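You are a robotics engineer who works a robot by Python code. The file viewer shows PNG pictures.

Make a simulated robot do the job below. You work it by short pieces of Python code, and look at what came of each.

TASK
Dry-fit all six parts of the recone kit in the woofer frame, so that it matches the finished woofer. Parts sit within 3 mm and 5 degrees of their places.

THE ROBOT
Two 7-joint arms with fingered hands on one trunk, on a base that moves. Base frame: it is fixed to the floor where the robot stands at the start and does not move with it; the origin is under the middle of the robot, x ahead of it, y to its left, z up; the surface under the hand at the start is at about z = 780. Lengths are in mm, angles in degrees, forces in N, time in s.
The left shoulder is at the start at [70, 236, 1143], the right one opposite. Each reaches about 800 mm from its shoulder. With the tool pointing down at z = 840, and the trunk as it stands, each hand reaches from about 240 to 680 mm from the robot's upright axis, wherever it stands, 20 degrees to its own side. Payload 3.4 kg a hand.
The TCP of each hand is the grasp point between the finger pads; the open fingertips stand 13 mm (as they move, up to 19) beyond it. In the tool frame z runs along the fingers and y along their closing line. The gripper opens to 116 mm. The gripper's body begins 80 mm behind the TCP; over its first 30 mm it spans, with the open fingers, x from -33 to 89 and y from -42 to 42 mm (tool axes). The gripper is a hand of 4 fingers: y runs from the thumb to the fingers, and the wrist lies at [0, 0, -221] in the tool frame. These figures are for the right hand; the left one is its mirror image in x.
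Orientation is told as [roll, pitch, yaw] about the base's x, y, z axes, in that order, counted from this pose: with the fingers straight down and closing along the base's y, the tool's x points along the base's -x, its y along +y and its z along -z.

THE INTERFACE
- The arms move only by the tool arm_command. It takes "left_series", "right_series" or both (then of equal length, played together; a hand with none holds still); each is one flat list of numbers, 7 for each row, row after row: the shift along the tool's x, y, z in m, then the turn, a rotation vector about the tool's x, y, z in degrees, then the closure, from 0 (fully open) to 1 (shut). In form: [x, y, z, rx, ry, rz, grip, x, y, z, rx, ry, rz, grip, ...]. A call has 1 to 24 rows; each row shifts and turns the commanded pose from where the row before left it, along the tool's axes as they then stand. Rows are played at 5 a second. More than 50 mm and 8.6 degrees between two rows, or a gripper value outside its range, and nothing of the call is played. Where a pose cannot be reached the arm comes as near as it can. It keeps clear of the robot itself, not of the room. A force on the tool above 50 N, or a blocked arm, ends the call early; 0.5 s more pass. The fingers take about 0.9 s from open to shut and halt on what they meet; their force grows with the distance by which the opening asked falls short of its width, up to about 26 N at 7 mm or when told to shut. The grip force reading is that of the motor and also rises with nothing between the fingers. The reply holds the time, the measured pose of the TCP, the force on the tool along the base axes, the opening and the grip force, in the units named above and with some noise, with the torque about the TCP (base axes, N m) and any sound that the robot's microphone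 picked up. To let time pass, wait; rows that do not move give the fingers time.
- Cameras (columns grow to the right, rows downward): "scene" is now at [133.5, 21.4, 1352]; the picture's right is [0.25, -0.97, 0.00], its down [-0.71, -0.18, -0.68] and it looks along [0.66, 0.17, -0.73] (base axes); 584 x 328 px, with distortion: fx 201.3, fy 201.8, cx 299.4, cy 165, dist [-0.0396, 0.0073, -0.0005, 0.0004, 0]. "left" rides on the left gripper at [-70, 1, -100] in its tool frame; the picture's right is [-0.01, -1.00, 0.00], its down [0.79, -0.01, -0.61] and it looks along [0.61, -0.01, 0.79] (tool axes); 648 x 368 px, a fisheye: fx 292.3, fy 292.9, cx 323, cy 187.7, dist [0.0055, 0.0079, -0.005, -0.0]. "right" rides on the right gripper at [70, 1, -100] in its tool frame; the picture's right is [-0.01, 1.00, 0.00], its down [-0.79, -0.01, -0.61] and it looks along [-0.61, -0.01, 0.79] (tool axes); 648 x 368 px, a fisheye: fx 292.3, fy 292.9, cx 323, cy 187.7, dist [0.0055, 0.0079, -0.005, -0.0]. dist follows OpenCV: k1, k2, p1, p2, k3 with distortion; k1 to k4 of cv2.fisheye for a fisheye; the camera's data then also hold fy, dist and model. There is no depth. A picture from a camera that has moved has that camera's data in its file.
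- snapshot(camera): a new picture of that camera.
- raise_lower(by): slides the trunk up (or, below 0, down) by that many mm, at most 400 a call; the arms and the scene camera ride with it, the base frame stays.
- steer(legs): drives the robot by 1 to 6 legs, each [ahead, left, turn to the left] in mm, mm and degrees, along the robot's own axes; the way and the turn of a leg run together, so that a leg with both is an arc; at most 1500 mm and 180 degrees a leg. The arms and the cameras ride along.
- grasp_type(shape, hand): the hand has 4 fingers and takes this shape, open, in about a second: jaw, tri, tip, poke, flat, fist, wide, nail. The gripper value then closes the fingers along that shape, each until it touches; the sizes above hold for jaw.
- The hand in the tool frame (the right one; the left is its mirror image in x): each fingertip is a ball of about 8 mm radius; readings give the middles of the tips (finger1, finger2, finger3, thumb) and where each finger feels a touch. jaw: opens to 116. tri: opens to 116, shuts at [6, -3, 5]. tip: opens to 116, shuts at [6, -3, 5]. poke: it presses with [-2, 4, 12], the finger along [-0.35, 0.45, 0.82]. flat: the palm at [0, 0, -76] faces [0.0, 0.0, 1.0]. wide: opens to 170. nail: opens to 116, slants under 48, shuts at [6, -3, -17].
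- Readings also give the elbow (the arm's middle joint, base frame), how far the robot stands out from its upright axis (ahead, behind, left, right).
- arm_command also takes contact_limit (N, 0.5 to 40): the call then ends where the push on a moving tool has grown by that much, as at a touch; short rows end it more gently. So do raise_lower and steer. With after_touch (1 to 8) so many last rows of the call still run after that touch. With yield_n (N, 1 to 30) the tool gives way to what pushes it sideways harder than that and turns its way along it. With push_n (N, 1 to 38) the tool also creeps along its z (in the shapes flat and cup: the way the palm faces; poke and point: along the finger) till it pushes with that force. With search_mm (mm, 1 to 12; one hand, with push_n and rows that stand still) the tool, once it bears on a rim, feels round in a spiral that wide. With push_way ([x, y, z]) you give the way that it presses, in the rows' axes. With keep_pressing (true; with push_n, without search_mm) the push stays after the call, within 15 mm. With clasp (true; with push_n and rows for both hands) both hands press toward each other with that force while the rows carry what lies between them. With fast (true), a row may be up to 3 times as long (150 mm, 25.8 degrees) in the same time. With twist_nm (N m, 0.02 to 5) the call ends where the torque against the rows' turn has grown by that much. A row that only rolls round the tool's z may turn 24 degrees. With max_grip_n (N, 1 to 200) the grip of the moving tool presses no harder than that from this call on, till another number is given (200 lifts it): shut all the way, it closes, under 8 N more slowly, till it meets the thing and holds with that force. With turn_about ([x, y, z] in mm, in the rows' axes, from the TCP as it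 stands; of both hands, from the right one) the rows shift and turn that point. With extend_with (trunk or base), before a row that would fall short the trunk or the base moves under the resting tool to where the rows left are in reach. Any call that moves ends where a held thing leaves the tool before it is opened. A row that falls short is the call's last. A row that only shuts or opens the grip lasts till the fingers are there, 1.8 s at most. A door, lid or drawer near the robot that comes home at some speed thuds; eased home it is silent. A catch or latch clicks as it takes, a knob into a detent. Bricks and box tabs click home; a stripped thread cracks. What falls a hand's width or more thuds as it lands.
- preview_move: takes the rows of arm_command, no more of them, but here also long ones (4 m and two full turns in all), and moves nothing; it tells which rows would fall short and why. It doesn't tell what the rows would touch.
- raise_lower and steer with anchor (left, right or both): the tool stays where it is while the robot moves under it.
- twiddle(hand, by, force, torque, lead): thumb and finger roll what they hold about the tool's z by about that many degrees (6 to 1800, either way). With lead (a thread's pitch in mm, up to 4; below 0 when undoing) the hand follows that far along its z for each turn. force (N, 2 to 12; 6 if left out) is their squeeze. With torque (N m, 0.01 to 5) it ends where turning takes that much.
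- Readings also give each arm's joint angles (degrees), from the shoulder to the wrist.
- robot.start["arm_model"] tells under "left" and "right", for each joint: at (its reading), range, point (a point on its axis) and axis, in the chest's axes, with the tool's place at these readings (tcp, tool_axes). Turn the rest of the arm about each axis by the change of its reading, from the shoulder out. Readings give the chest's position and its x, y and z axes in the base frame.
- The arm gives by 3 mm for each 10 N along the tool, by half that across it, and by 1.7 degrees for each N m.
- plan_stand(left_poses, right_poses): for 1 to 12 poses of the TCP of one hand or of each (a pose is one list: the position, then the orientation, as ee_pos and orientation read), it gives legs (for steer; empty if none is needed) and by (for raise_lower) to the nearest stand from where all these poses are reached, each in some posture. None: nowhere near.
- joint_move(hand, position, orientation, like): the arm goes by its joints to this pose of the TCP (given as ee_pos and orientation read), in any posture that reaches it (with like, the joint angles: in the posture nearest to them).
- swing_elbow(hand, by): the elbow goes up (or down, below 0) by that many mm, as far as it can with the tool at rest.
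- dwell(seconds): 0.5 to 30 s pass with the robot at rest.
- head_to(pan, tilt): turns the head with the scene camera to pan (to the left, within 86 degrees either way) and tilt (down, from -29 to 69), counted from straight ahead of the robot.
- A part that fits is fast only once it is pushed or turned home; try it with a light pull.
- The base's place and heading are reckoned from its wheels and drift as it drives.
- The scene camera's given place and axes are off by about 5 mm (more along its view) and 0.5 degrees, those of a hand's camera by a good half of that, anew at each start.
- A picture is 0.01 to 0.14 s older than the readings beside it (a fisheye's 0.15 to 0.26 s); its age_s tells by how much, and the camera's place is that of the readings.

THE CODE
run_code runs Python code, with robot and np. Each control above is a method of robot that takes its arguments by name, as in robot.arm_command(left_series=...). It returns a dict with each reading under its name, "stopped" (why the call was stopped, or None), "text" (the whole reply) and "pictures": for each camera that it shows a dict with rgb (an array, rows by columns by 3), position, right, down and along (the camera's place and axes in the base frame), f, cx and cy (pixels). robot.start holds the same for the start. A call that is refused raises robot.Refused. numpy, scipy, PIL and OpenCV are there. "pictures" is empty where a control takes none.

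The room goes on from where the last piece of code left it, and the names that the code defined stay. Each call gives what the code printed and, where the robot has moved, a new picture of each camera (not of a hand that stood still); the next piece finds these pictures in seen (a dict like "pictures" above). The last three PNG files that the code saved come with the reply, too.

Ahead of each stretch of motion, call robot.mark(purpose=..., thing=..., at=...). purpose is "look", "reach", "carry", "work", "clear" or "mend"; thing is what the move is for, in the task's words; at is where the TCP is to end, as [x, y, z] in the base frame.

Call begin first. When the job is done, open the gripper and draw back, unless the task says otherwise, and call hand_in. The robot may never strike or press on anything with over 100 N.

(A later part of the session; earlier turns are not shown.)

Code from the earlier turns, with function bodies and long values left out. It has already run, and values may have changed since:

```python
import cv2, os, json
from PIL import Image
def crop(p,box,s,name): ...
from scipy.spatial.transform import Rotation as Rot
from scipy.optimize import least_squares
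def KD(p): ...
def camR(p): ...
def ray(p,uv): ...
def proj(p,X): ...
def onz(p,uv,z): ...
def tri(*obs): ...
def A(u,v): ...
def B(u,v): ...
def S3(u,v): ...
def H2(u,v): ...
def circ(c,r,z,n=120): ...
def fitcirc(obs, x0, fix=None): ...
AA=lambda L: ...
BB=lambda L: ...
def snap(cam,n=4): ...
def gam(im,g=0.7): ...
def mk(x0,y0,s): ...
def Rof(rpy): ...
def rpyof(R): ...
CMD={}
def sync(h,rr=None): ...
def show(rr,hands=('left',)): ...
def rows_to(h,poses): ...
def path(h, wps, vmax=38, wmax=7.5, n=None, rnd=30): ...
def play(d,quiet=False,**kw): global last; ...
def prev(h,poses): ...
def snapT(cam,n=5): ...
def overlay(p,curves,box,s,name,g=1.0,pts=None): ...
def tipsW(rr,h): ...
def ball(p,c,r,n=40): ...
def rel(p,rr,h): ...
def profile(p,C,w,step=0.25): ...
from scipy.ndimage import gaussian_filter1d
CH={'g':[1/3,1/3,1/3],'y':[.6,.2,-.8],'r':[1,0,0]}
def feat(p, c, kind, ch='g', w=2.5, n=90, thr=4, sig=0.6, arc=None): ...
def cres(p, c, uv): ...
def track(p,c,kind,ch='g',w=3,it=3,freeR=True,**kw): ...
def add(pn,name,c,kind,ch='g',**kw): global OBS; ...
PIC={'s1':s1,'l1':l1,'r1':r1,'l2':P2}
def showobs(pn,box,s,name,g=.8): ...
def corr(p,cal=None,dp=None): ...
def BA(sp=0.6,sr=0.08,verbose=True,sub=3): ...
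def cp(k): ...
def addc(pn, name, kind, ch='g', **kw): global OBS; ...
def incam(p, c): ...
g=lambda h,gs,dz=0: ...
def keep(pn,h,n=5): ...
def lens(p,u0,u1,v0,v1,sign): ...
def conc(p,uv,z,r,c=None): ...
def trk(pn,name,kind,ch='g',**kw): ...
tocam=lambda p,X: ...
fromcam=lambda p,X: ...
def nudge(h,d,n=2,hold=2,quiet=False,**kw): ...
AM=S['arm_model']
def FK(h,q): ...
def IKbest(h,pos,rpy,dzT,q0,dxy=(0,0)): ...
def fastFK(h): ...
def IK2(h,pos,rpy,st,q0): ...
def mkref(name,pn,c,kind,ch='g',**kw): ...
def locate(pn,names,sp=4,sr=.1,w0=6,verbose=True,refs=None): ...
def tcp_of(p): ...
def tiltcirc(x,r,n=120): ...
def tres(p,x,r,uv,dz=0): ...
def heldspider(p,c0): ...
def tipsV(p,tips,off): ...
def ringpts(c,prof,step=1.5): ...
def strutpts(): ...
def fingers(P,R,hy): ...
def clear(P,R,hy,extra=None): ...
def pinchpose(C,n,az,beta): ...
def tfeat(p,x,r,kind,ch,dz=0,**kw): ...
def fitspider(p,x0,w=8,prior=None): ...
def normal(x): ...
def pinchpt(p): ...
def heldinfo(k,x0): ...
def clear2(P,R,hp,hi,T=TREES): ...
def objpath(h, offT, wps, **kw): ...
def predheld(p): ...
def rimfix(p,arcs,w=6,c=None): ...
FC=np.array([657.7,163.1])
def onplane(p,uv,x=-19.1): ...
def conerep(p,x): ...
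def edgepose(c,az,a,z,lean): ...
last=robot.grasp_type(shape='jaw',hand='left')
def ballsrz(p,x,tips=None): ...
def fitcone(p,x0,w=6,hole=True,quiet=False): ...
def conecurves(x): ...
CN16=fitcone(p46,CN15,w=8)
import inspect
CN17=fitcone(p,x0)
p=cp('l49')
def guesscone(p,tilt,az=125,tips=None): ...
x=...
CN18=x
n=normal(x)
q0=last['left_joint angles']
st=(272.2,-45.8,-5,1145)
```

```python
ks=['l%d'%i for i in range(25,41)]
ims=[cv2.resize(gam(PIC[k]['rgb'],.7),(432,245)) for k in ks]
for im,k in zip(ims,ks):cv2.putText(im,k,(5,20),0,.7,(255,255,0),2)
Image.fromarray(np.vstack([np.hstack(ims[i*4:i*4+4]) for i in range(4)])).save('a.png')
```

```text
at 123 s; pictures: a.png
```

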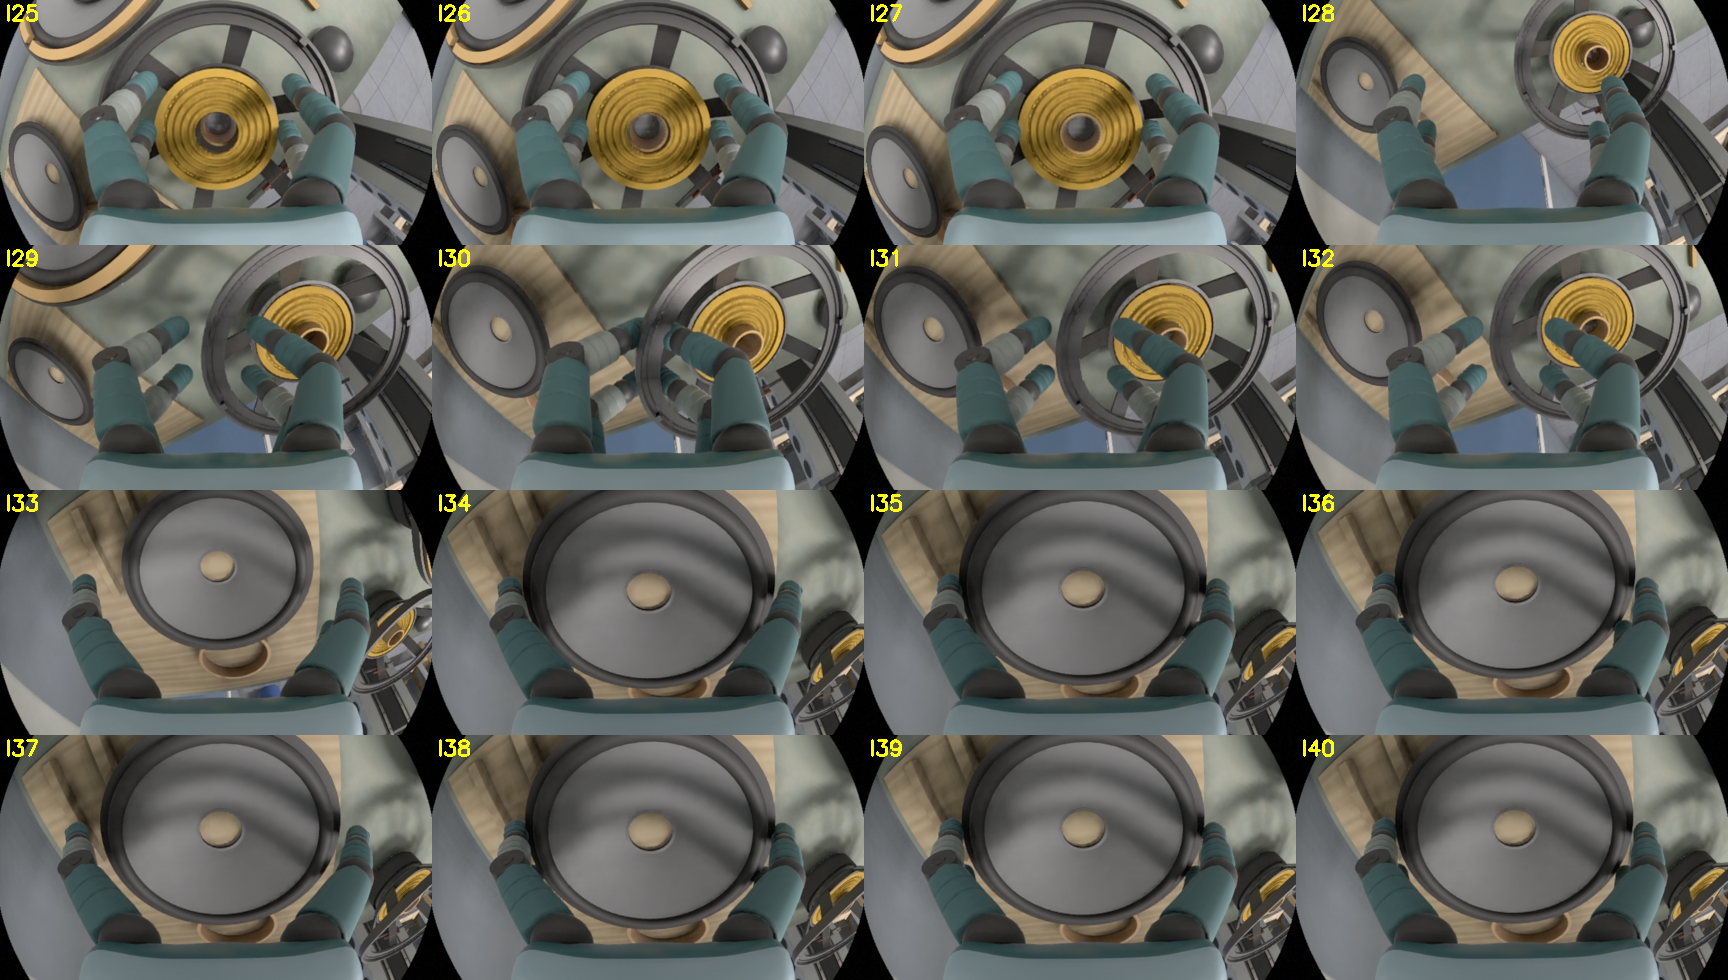

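```python
def ortho(p,c,z,half=100,res=5,gm=.6):
    t=np.arange(-half*res,half*res)/res
    X,Y=np.meshgrid(t,t);W=np.c_[c[0]-Y.ravel(),c[1]-X.ravel(),np.full(X.size,z)]
    if p['model']=='fisheye':U=proj(p,W)
    else:U=np.vstack([proj(p,W[i:i+50000]) for i in range(0,len(W),50000)])
    U=U.reshape(*X.shape,2).astype(np.float32)
    return cv2.remap(gam(p['rgb'],gm),U[...,0],U[...,1],cv2.INTER_CUBIC)
p=cp('l32');x=rimfix(p,[(0,360)])
a=ortho(p,x,849,res=4);
p=cp('l31');x=rimfix(p,[(0,360)])
b=ortho(p,x,849,res=4)
Image.fromarray(np.hstack([a,b])).save('a.png')
crop(gam(PIC['l30']['rgb'],.6),(300,200,400,300),9,'b.png')
crop(gam(PIC['l26']['rgb'],.6),(400,20,500,120),9,'c.png')
```

```text
rim [657.68 163.12 847.39  73.  ] 67 0.14
  rim [656.98 162.47 846.76  73.  ] 68 0.23
at 123 s; pictures: a.png, b.png, c.png
```

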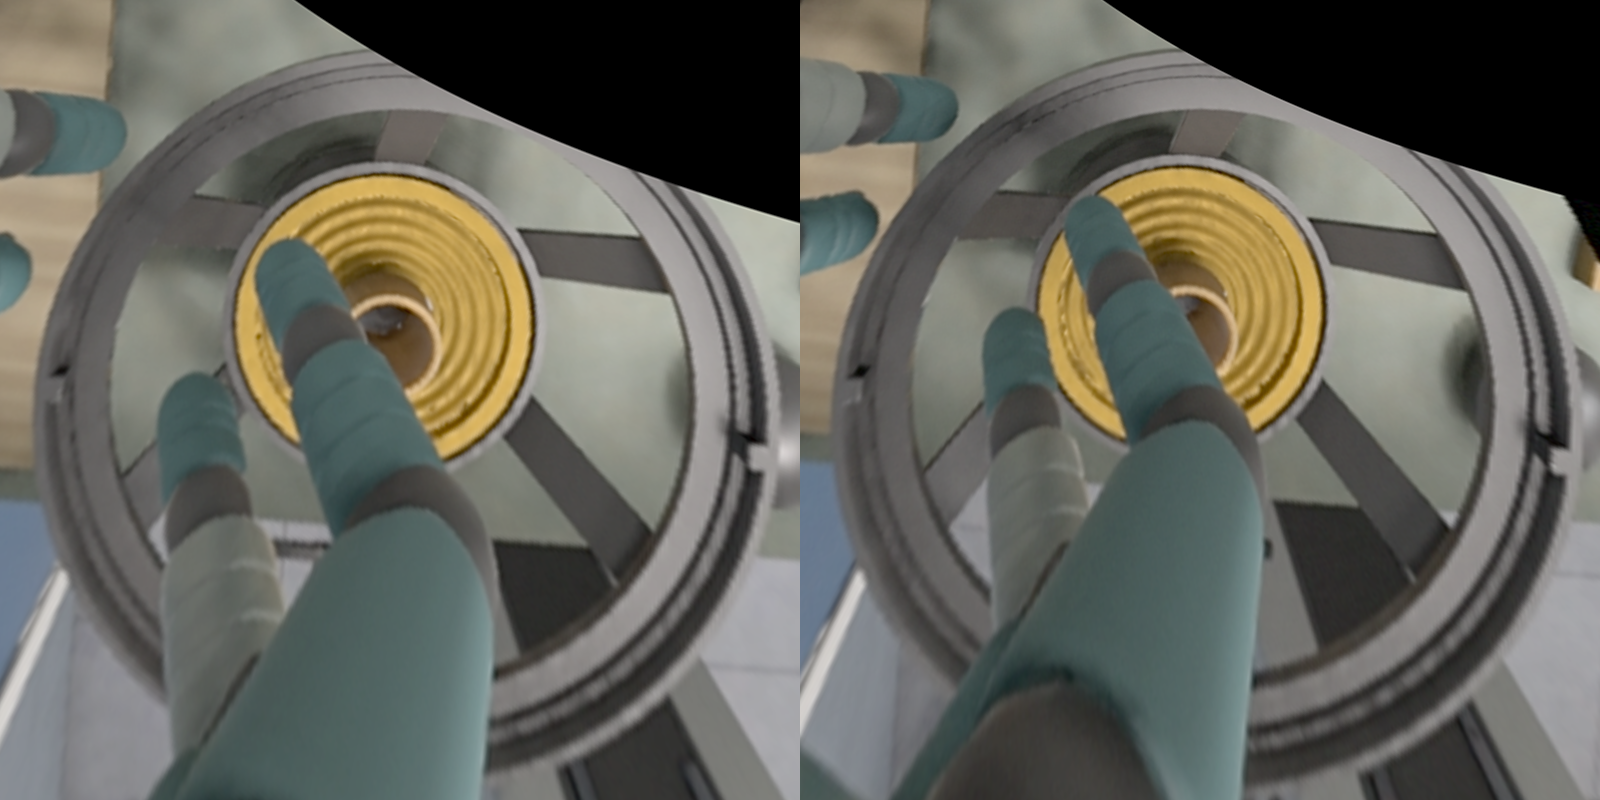

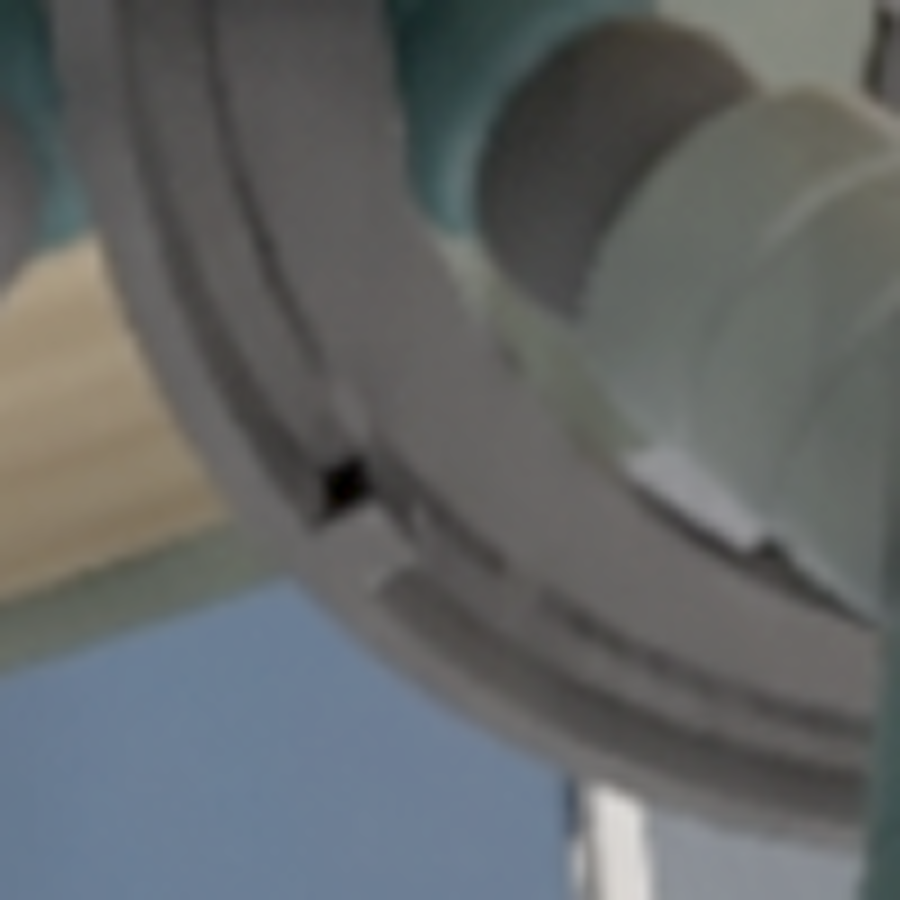

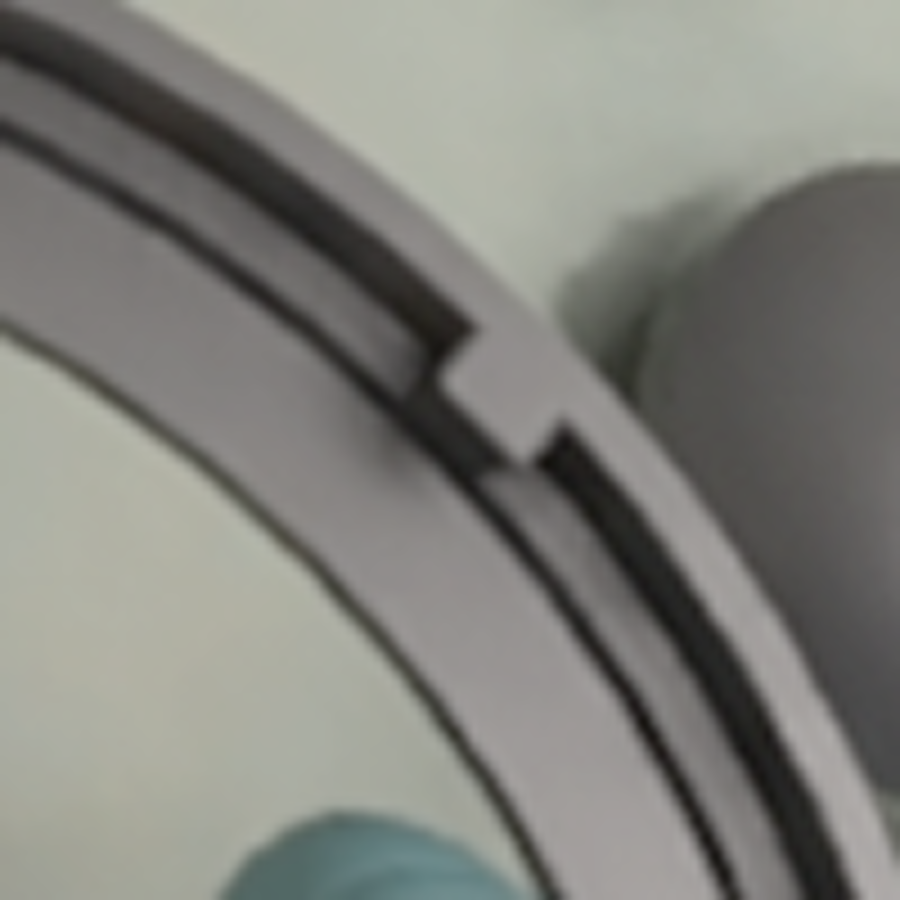

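```python
for cz in [1205,1245,1285]:
  for az in [125,135,145,155]:
    for lean in [38,50]:
        P,R=edgepose([*FC,0],az,64,868,lean)
        q,m,el=IK2('left',P,rpyof(R),(272.2,-45.8,-5,cz),q0)
        print(cz,az,lean,P.round(),np.round(rpyof(R)),q.round(),round(m,1),el.round(),'wrist',(P-R[:,2]*221).round())
```

```text
1205 125 38 [618. 220. 875.] [-38.   0.  35.] [ -48.   38.   32.  134. -105.   66.  -48.] 10.4 [ 238.  374. 1050.] wrist [ 540.  332. 1049.]
1205 125 50 [617. 221. 874.] [-50.   0.  35.] [-48.  29.  34. 128. -93.  64. -65.] 15.9 [ 216.  343. 1034.] wrist [ 520.  360. 1016.]
1205 135 38 [609. 212. 875.] [-38.   0.  45.] [ -48.   26.   31.  140. -116.   68.  -41.] 3.8 [ 209.  329. 1028.] wrist [ 512.  308. 1049.]
1205 135 50 [608. 213. 874.] [-50.   0.  45.] [ -49.   14.   34.  135. -105.   65.  -60.] 8.7 [ 187.  281. 1015.] wrist [ 488.  333. 1016.]
1205 145 38 [601. 203. 875.] [-38.   0.  55.] [ -49.   14.   28.  146. -129.   70.  -35.] -2.0 [ 187.  275. 1012.] wrist [ 489.  281. 1049.]
1205 145 50 [600. 204. 874.] [-50.   0.  55.] [ -49.   -2.   32.  142. -117.   66.  -57.] 2.3 [ 171.  207. 1007.] wrist [ 461.  301. 1016.]
1205 155 38 [595. 192. 875.] [-38.   0.  65.] [ -49.   -0.   22.  151. -143.   71.  -32.] -6.7 [ 172.  208. 1005.] wrist [ 471.  250. 1049.]
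1205 155 50 [593. 193. 874.] [-50.   0.  65.] [ -55.  -10.   26.  147. -127.   58.  -52.] -2.9 [ 151.  167. 1026.] wrist [ 440.  265. 1016.]
1245 125 38 [618. 220. 875.] [-38.   0.  35.] [ -48.   39.   26.  128. -106.   59.  -51.] 15.9 [ 241.  377. 1091.] wrist [ 540.  332. 1049.]
1245 125 50 [617. 221. 874.] [-50.   0.  35.] [-49.  32.  27. 122. -92.  57. -70.] 17.4 [ 221.  350. 1077.] wrist [ 520.  360. 1016.]
1245 135 38 [609. 212. 875.] [-38.   0.  45.] [ -49.   26.   25.  134. -119.   62.  -44.] 9.8 [ 208.  328. 1067.] wrist [ 512.  308. 1049.]
1245 135 50 [608. 213. 874.] [-50.   0.  45.] [ -49.   16.   29.  129. -105.   59.  -65.] 15.4 [ 189.  286. 1056.] wrist [ 488.  333. 1016.]
1245 145 38 [601. 203. 875.] [-38.   0.  55.] [ -49.   13.   23.  140. -131.   64.  -40.] 4.5 [ 184.  269. 1051.] wrist [ 489.  281. 1049.]
1245 145 50 [600. 204. 874.] [-50.   0.  55.] [ -49.   -1.   29.  135. -116.   60.  -63.] 9.5 [ 171.  210. 1047.] wrist [ 461.  301. 1016.]
1245 155 38 [595. 192. 875.] [-38.   0.  65.] [ -49.   -2.   20.  144. -144.   65.  -38.] 0.2 [ 171.  197. 1046.] wrist [ 471.  250. 1049.]
1245 155 50 [593. 193. 874.] [-50.   0.  65.] [ -54.   -9.   24.  139. -126.   53.  -57.] 4.8 [ 154.  170. 1063.] wrist [ 440.  265. 1016.]
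1285 125 38 [618. 220. 875.] [-38.   0.  35.] [ -49.   45.   18.  122. -105.   49.  -54.] 17.4 [ 255.  392. 1141.] wrist [ 540.  332. 1049.]
1285 125 50 [617. 221. 874.] [-50.   0.  35.] [-49.  38.  20. 115. -87.  48. -76.] 17.3 [ 236.  370. 1127.] wrist [ 520.  360. 1016.]
1285 135 38 [609. 212. 875.] [-38.   0.  45.] [ -49.   30.   20.  127. -119.   54.  -46.] 16.6 [ 215.  340. 1112.] wrist [ 512.  308. 1049.]
1285 135 50 [608. 213. 874.] [-50.   0.  45.] [ -49.   20.   23.  121. -102.   51.  -70.] 17.0 [ 196.  302. 1099.] wrist [ 488.  333. 1016.]
1285 145 38 [601. 203. 875.] [-38.   0.  55.] [ -49.   15.   19.  132. -132.   56.  -42.] 11.6 [ 187.  277. 1093.] wrist [ 489.  281. 1049.]
1285 145 50 [600. 204. 874.] [-50.   0.  55.] [ -49.    3.   25.  127. -114.   53.  -67.] 16.8 [ 174.  226. 1087.] wrist [ 461.  301. 1016.]
1285 155 38 [595. 192. 875.] [-38.   0.  65.] [ -49.   -1.   17.  136. -144.   57.  -39.] 7.8 [ 172.  205. 1086.] wrist [ 471.  250. 1049.]
1285 155 50 [593. 193. 874.] [-50.   0.  65.] [ -52.   -7.   22.  131. -124.   47.  -62.] 13.0 [ 159.  176. 1097.] wrist [ 440.  265. 1016.]
at 123 s; pictures: none, as the robot has not moved
```

```python
robot.mark(purpose='carry',thing='cone',at=[763,400,989])
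last=robot.raise_lower(by=130);show(last);print(last['chest position'] if 'chest position' in last else [k for k in last])
CMD['left']['p']=CMD['left']['p']+[0,0,130];sync('right')
p=keep('l50','left');Image.fromarray(p['rgb']).resize((1296,736),Image.LANCZOS).save('a.png')
p=cp('l50')
for t in [30,38,46]:
    x=fitcone(p,guesscone(p,t),w=8,hole=False)
    conerep(p,x)
overlay(p,conecurves(x),(250,0,600,300),3,'b.png',0.7)
```

```text
t 125.3 stopped: None
   left_ee_pos: [764.0, 400.3, 987.2]
   left_orientation: [-17.1, -0.2, 35.0]
   left_wrist_force: [0.3, -1.0, 0.7]
   left_wrist_torque: [0.04, -0.01, 0.0]
   left_width: 10.0
   left_grasp_force: 6.4
   left_shape: jaw
   left_fingertips: [[-19.3, 6.9, 2.4], [19.8, 7.8, 1.4], [18.7, -6.6, 2.3], [-17.5, -9.2, 2.3]]
   left_touch: [[-18.9, 0.1, 2.6], [17.6, 1.1, 0.8], [19.6, -2.7, 1.1], [-20.4, -4.4, -0.7]]
   left_joint angles: [-31.5, 102.6, 8.4, 86.9, -61.4, 57.3, -58.8]
   left_elbow: [439.4, 443.5, 1313.4]
[272.7, -46.0, 1274.0]
  cone [818.01 377.48 985.77  32.17   8.16] 33 0 0.44
centre in tool [-30.62 -45.46  16.84] normal in tool [ 11.1  -42.1  -37.26]
  cone [792.75 357.68 946.34  32.19  20.41] 80 0 0.23
centre in tool [  1.42 -35.59  55.06] normal in tool [  1.59 -46.99 -32.76]
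  cone [792.75 357.68 946.34  32.19  20.41] 80 0 0.23
centre in tool [  1.42 -35.59  55.06] normal in tool [  1.59 -46.99 -32.76]
at 125 s; pictures: scene, right, left, a.png, b.png
```

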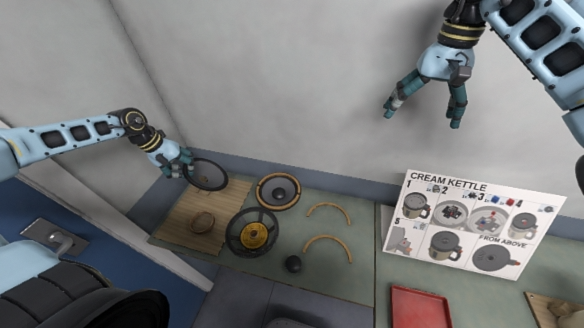

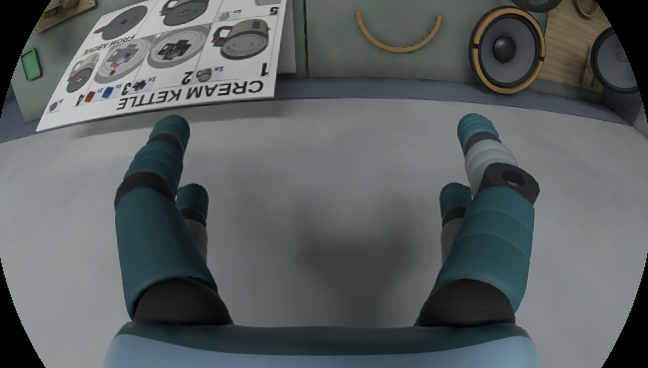

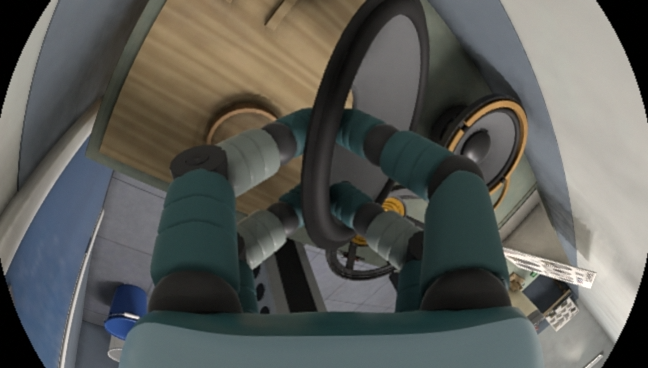

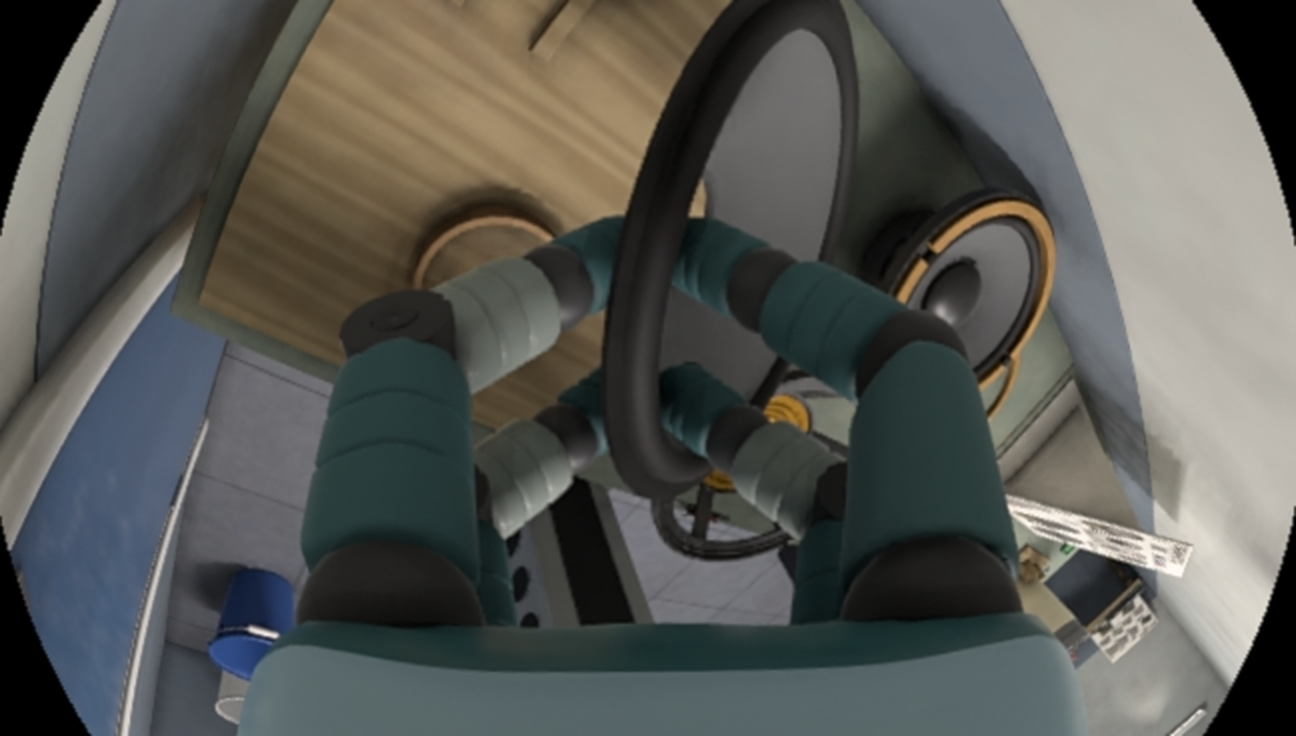

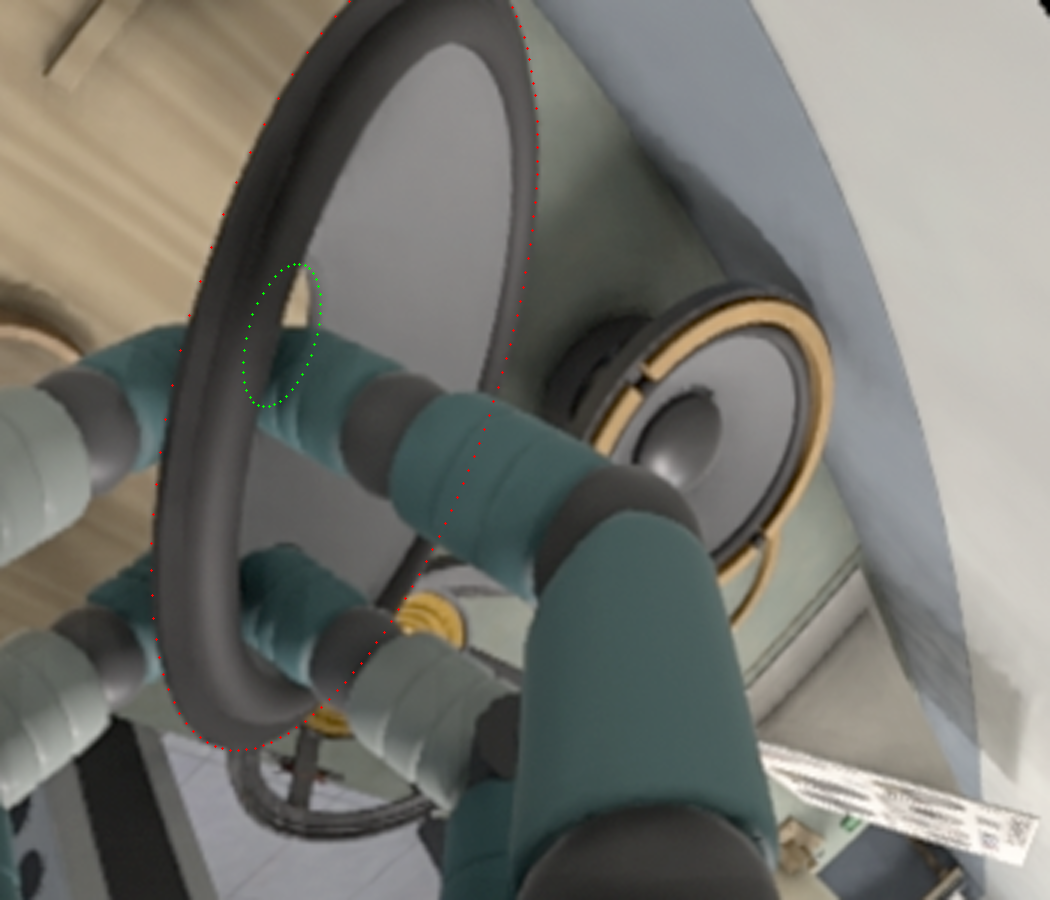

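```python
CN19=x.copy()
offC=np.array([1.42,-35.59,55.06])
pl=objpath('left',offC,[([725,270,950],[-30,0,40],1.),([FC[0],FC[1],915],[-50,0,50],1.)],vmax=26,wmax=5)
print(len(pl),pl[-1][0]);prev('left',pl)
q=np.array(last['left_joint angles'])
for P,R,_ in pl[::2]:
    q,m,el=IK2('left',P,rpyof(R),(272.7,-46,-5,1274),q);print(P.round(),q.round(),round(m),el.round(),(P-R[:,2]*221).round())
```

```text
12 [608.78 206.   923.13]
every row is in reach
left fingertips at the last pose, as now bent (base frame): [[619.0, 223.0, 916.0], [594.0, 194.0, 915.0], [602.0, 188.0, 926.0], [626.0, 215.0, 928.0]]
[760. 395. 989.] [-30. 102.   8.  88. -62.  57. -58.] 36 [ 437.  444. 1311.] [ 721.  450. 1200.]
[731. 363. 986.] [-37.  78.  30. 101. -84.  68. -47.] 29 [ 377.  452. 1225.] [ 679.  431. 1190.]
[698. 326. 981.] [-44.  64.  38. 113. -91.  68. -43.] 22 [ 328.  441. 1185.] [ 631.  407. 1175.]
[667. 287. 965.] [-47.  50.  39. 124. -98.  65. -42.] 19 [ 276.  412. 1147.] [ 580.  381. 1146.]
[637. 247. 944.] [ -47.   31.   34.  131. -106.   62.  -46.] 13 [ 223.  350. 1104.] [ 528.  350. 1107.]
[612. 211. 926.] [ -48.   10.   31.  135. -111.   63.  -58.] 9 [ 186.  261. 1077.] [ 485.  319. 1071.]
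at 125 s; pictures: scene
```

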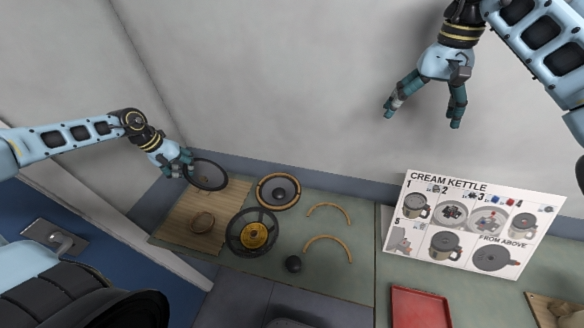

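```python
pl=objpath('left',offC,[([725,270,950],[-30,0,40],1.),([FC[0],FC[1],912],[-50,0,50],1.)],n=17)
robot.mark(purpose='carry',thing='cone',at=list(map(float,pl[-1][0])))
r=play({'left':pl+[pl[-1]]*3})
p=keep('l51','left');Image.fromarray(p['rgb']).resize((1296,736),Image.LANCZOS).save('a.png')
p=cp('l51')
for t in [5,10]:
    x=fitcone(p,guesscone(p,t,140),w=8,hole=False)
    conerep(p,x)
CN20=x
overlay(p,conecurves(x)+[circ(FC,87.4,853),circ(FC,73,847),circ(FC,45.6,817.5)],(150,0,600,330),3,'b.png',0.7)
s=keep('s5','scene');crop(gam(s['rgb'],.7),(170,170,320,290),8,'c.png')
```

```text
t 129.4 stopped: None
   left_ee_pos: [608.1, 204.9, 919.9]
   left_orientation: [-49.9, -0.1, 49.8]
   left_wrist_force: [0.4, -0.2, -0.7]
   left_mean force: [0.46, -0.21, -0.05]
   left_wrist_torque: [0.0, 0.04, 0.02]
   left_width: 8.5
   left_grasp_force: 6.2
   left_shape: jaw
   left_fingertips: [[-19.3, 6.9, 2.4], [19.1, 7.3, 1.7], [18.7, -6.6, 2.3], [-18.2, -8.7, 3.4]]
   left_touch: [[-18.3, 1.0, 2.5], [17.7, 0.6, 1.6], [19.5, -0.5, 1.2], [-19.6, -3.0, -0.2]]
   left_joint angles: [77.7, 110.0, -134.6, 134.4, -43.4, -3.1, -87.9]
   left_elbow: [304.9, 451.4, 1273.5]
   left joints allow a turn about the tool's z of: [120.0, -360.0]
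left measured-commanded [-0.68 -1.1  -0.23]
  cone [659.56 160.81 910.8    5.39   4.42] 78 0 0.23
centre in tool [  1.69 -33.96  56.86] normal in tool [  1.17 -47.93 -31.39]
  cone [658.86 157.88 907.64   5.77   5.78] 68 0 0.21
centre in tool [  4.37 -32.43  59.94] normal in tool [  0.58 -48.62 -30.32]
at 129 s; pictures: scene, left, a.png, b.png, c.png
```

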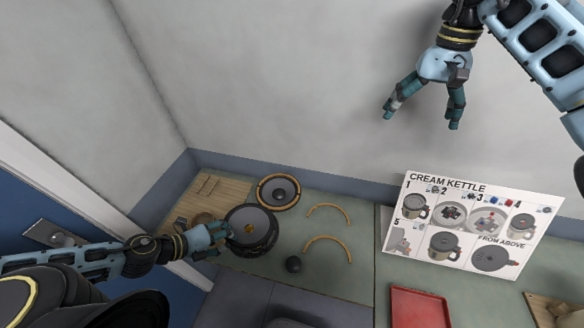

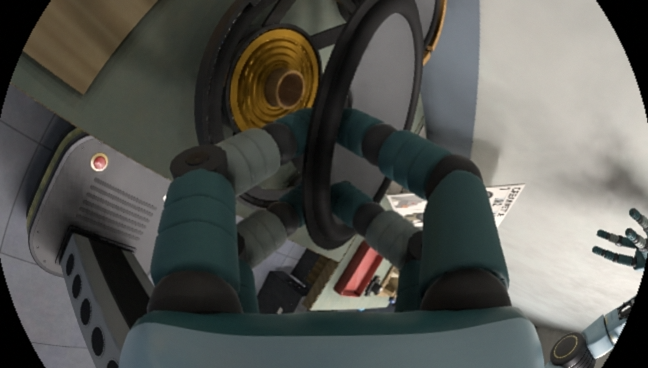

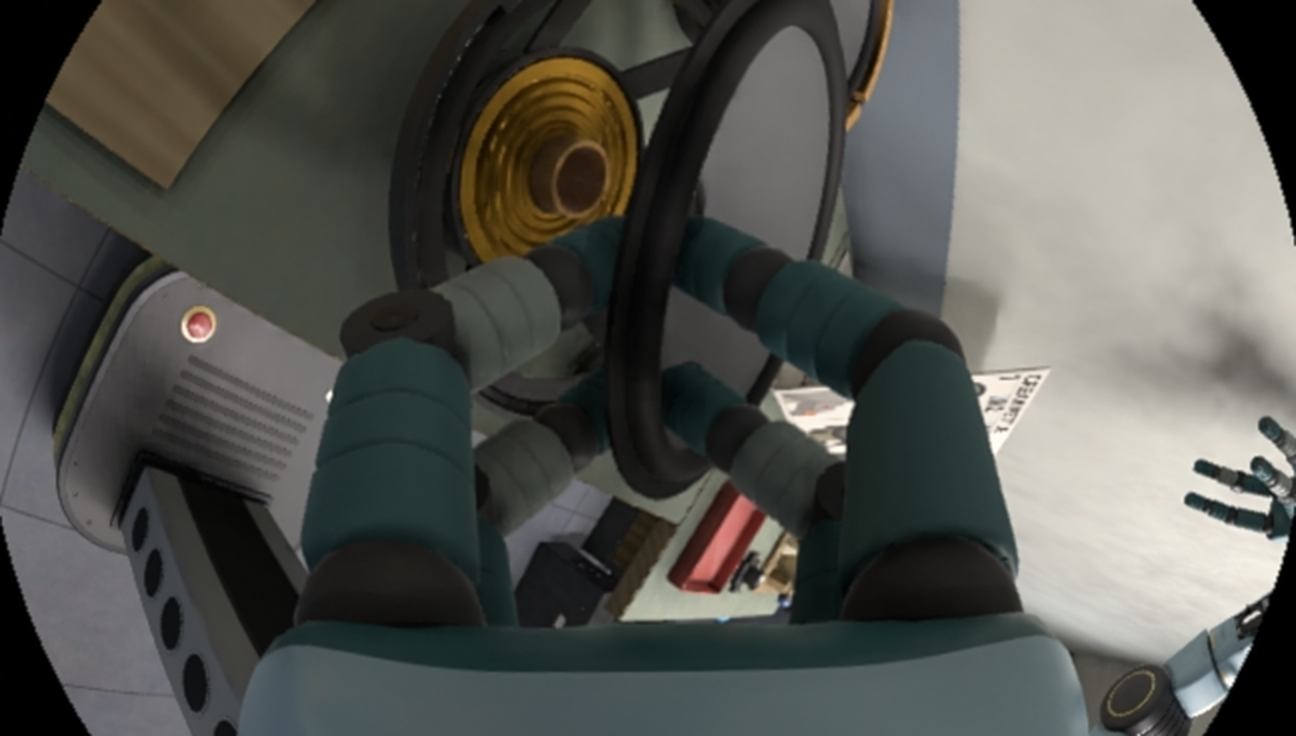

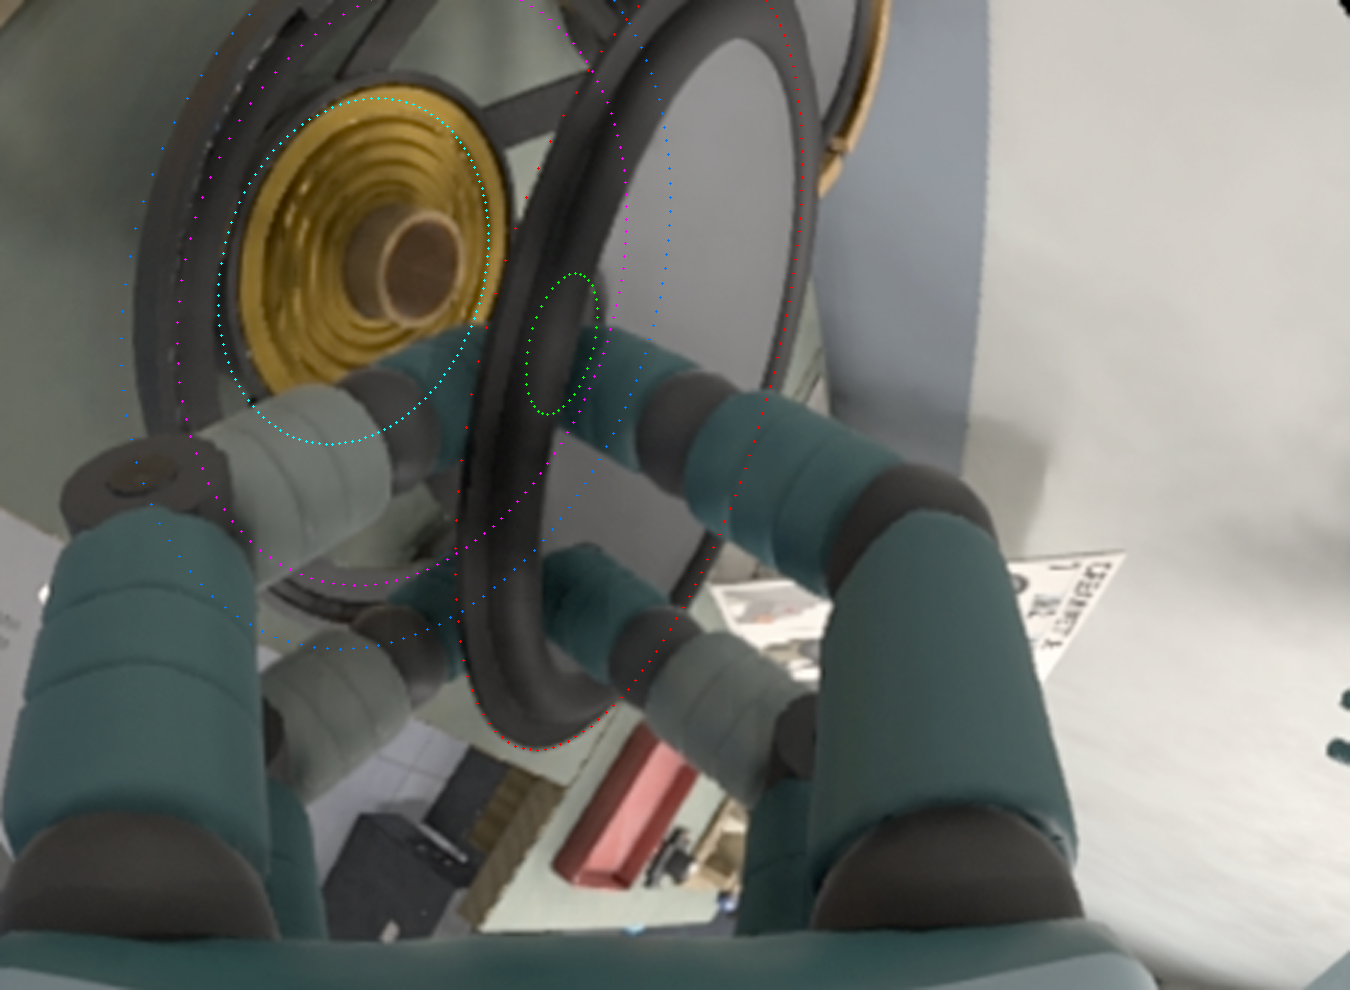

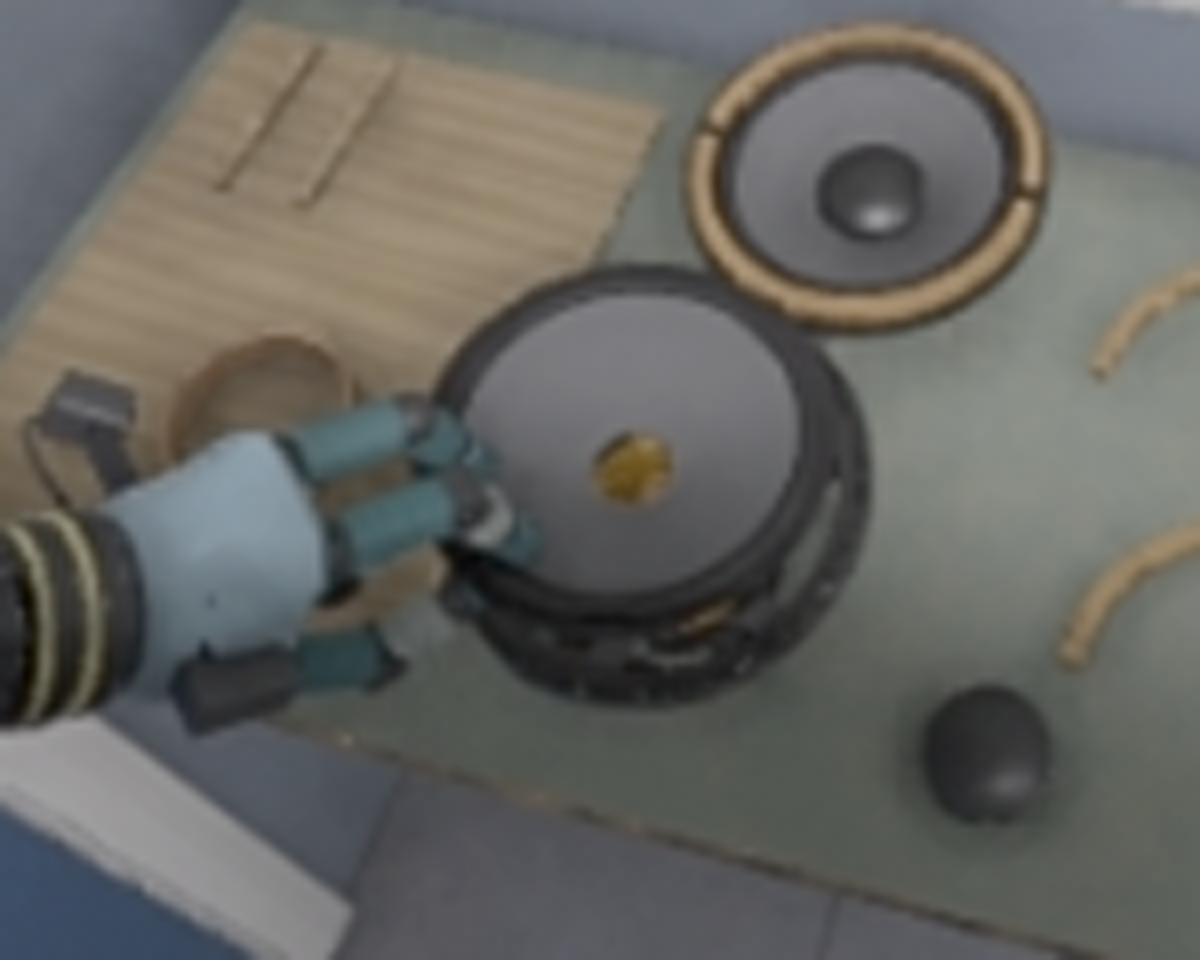

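```python
def conecont(p,x,n=120,prof=(63.4,68.7,5.3,80.1,-1.5)):
    rc,Rm,rr,rf,zb=prof
    R=Rot.from_rotvec(np.radians([x[3],x[4],0])).as_matrix();c=R.T@(p['position']-x[:3])
    t=np.linspace(0,2*np.pi,n,endpoint=False);e=np.c_[np.cos(t),np.sin(t),0*t];ez=np.array([0,0,1.])
    a=e@c-Rm;b=c[2];d=np.hypot(a,b);th=np.arctan2(b,a);dl=np.arccos(rr/d)
    ps_in=th+dl;ps_out=th-dl     # tangent points on the roll
    inner=np.where((ps_in<np.pi)[:,None],e*(Rm+rr*np.cos(ps_in))[:,None]+np.outer(rr*np.sin(ps_in),ez),e*rc)
    # outer silhouette
    ar=e@c-rf
    fl=e*rf+np.outer(np.where(ar>0,zb,0),ez)
    hid=(ps_out>0)&((rf-Rm)*np.cos(ps_out)<rr)
    outer=np.where(hid[:,None],e*(Rm+rr*np.cos(ps_out))[:,None]+np.outer(rr*np.sin(ps_out),ez),fl)
    return inner@R.T+x[:3],outer@R.T+x[:3]
def edges(p,C,sgn,ch='g',w=3,thr=5,mask=None):
    U,N,s,V,ok=profile(p,C,w+3);v=V@np.array(CH[ch]);n=len(C)
    F=gaussian_filter1d(v,2.4,axis=1,order=1)*4;F=np.abs(F) if sgn==0 else F*sgn
    F2=np.where(np.abs(s)<=w,F,-1e9);i=F2.argmax(1);k=np.arange(n)
    a,b,d=F[k,i-1],F[k,i],F[k,i+1];off=s[i]+0.125*(a-d)/np.minimum(a-2*b+d,-1e-9)
    ok&=(b>thr)&(b>=a)&(b>=d);Q=U+N*off[:,None]
    if mask is not None:ok&=~mask[np.clip(Q[:,1].round().astype(int),0,mask.shape[0]-1),np.clip(Q[:,0].round().astype(int),0,mask.shape[1]-1)]
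    return k[ok],Q[ok],N[ok]
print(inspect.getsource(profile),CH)
def fmask(p):
    m=np.zeros(p['rgb'].shape[:2],np.uint8)
    for poly in [[(120,368),(145,300),(168,150),(215,140),(290,104),(312,104),(308,150),(304,230),(250,275),(255,368)],[(336,106),(365,106),(450,150),(485,175),(530,368),(395,368),(400,270),(330,215),(328,180),(335,145)]]:
        cv2.fillPoly(m,[np.array(poly,np.int32)],1)
    return m>0
def fitcone2(p,x0,w=6,mask=None,quiet=False,prof=(63.4,68.7,5.3,80.1,-1.5)):
    x=np.array(x0,float)
    for ww in [w,max(3,w/2),2,1.5]:
        I,O=conecont(p,x,160,prof);eI=edges(p,I,-1,'g',ww,4,mask);eO=edges(p,O,1,'g',ww,4,mask)
        def f(x):
            I,O=conecont(p,x,160,prof)
            return np.r_[((proj(p,I[eI[0]])-eI[1])*eI[2]).sum(1),((proj(p,O[eO[0]])-eO[1])*eO[2]).sum(1)]
        s=least_squares(f,x,loss='cauchy',f_scale=.3);x=s.x
    if not quiet:print('  cone',x,len(eI[0]),len(eO[0]),np.median(np.abs(s.fun)).round(2),'sd',np.sqrt(np.diag(np.linalg.inv(s.jac.T@s.jac)))*.3)
    global PTS;PTS=np.vstack([eI[1],eO[1]])
    return x
p=cp('l51');M=fmask(p)
x=fitcone2(p,[659.56,160.81,910.8,5.39,4.42],6,M);conerep(p,x);CN20=x
overlay(p,list(conecont(p,x))+[conecurves(x)[1]],(250,0,480,270),4,'b.png',0.7,PTS)
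for k,x0 in [('l47',CN16),('l48',CN17),('l49',CN18),('l50',CN19)]:
    q=cp(k);print(k,np.round(x0,2));y=fitcone2(q,x0,4,M);conerep(q,y)
```

```text
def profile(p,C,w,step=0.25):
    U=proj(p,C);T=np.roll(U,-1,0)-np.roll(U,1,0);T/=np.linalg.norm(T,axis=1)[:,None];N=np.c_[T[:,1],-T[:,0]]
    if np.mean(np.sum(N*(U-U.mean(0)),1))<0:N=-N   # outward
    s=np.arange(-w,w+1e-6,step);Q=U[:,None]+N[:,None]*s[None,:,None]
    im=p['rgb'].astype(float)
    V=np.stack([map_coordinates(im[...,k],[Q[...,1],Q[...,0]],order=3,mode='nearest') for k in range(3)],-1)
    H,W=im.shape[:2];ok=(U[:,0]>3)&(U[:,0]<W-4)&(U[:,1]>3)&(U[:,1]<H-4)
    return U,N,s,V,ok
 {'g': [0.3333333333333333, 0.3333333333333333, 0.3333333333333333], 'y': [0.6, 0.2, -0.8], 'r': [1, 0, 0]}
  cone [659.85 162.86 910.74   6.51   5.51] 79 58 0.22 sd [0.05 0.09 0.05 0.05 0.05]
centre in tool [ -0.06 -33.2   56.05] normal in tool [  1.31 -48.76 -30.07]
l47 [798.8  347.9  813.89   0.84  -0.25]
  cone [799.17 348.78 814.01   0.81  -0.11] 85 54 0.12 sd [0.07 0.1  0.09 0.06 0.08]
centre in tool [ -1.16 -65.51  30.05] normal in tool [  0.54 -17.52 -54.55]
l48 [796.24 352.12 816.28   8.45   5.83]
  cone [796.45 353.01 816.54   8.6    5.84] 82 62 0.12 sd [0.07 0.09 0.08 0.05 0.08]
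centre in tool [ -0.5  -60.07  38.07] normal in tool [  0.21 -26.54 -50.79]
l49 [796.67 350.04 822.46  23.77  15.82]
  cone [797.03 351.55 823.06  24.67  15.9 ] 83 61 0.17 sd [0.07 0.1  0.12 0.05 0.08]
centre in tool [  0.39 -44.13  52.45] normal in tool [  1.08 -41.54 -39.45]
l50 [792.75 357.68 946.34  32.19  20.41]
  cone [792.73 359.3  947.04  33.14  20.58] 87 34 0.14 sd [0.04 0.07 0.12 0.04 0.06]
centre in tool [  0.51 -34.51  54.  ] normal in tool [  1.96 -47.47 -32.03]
at 129 s; pictures: b.png
```

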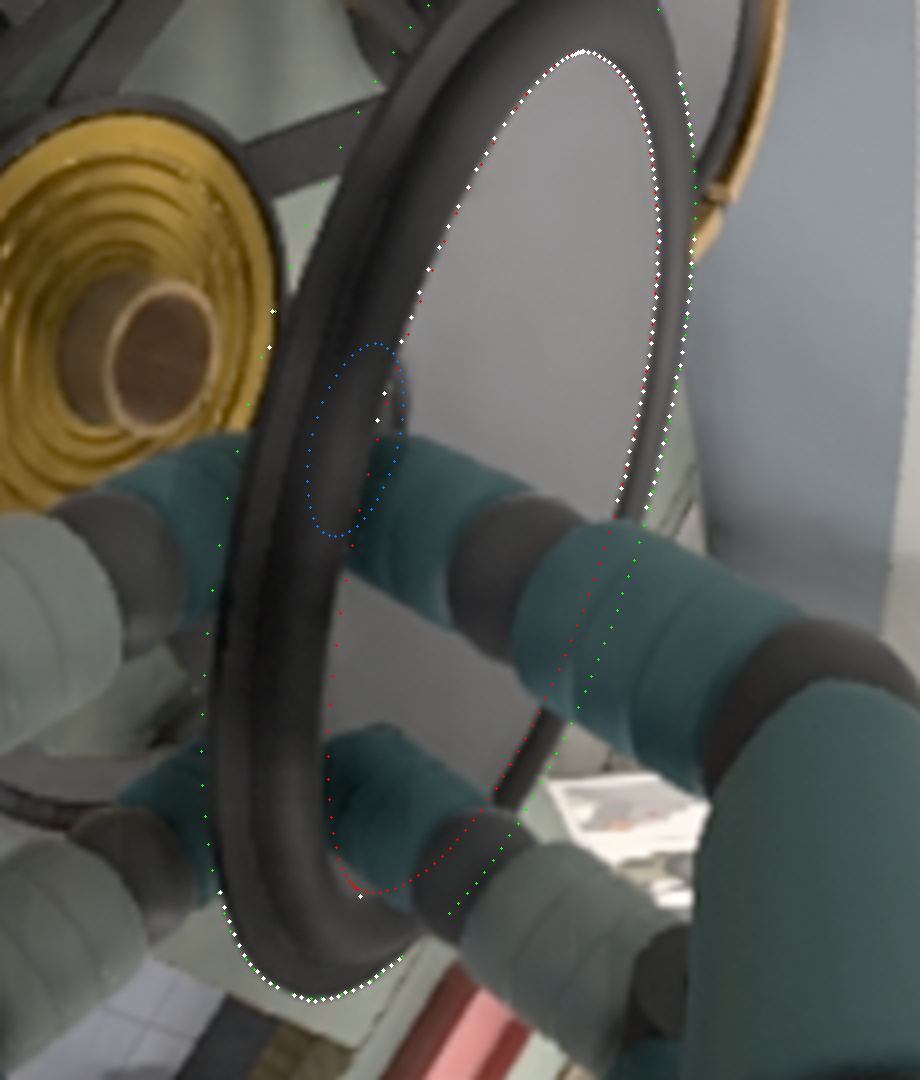

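```python
def conecont(p,x,n=120,prof=None):
    rc,zc,Rm,ra,rb,rf,zb=PROF if prof is None else prof
    R=Rot.from_rotvec(np.radians([x[3],x[4],0])).as_matrix();c=R.T@(p['position']-x[:3])
    t=np.linspace(0,2*np.pi,n,endpoint=False);e=np.c_[np.cos(t),np.sin(t),0*t];ez=np.array([0,0,1.])
    a=(e@c-Rm)/ra;b=c[2]/rb;d=np.hypot(a,b);th=np.arctan2(b,a);dl=np.arccos(1/d)
    pi_,po=th+dl,th-dl
    T=lambda ps:e*(Rm+ra*np.cos(ps))[:,None]+np.outer(rb*np.sin(ps),ez)
    hidI=(pi_<np.pi)&((rc-Rm)/ra*np.cos(pi_)+zc/rb*np.sin(pi_)<1)
    inner=np.where(hidI[:,None],T(pi_),e*rc+ez*zc)
    fl=e*rf+np.outer(np.where(e@c-rf>0,zb,0),ez)
    hid=(po>0)&((rf-Rm)/ra*np.cos(po)<1)
    return inner@R.T+x[:3],np.where(hid[:,None],T(po),fl)@R.T+x[:3]
PROF=np.array([63.4,0,68.7,5.3,5.3,80.1,-1.5])
def conehole(x,hp=None):
    hr,hz=HP if hp is None else hp
    return tiltcirc(np.r_[x[:3]+normal(x)*hz,x[3:]],hr,40)
HP=np.array([15.6,-28.3])
X0={'l47':CN16,'l48':CN17,'l49':CN18,'l50':CN19,'l51':[659.56,160.81,910.8,5.39,4.42]}
for k in ['l33','l34','l41','l42']:
    q=cp(k);print(k,tcp_of(q).round());
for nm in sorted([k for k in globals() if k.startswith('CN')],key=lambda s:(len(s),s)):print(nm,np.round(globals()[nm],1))
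```

```text
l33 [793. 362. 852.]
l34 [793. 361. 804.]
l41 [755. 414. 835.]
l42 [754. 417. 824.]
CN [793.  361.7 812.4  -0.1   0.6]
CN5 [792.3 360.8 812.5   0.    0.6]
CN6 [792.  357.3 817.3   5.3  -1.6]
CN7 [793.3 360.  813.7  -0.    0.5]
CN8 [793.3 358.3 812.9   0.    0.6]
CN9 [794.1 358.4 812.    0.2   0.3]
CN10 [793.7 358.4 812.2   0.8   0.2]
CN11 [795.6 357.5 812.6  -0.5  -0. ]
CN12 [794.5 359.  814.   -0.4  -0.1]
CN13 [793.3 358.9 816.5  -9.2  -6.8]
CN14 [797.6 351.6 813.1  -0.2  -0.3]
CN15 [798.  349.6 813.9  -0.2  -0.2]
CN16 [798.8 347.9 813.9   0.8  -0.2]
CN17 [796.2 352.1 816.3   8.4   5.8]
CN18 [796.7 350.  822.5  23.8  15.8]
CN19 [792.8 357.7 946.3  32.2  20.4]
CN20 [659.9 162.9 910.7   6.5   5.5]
at 129 s; pictures: none, as the robot has not moved
```

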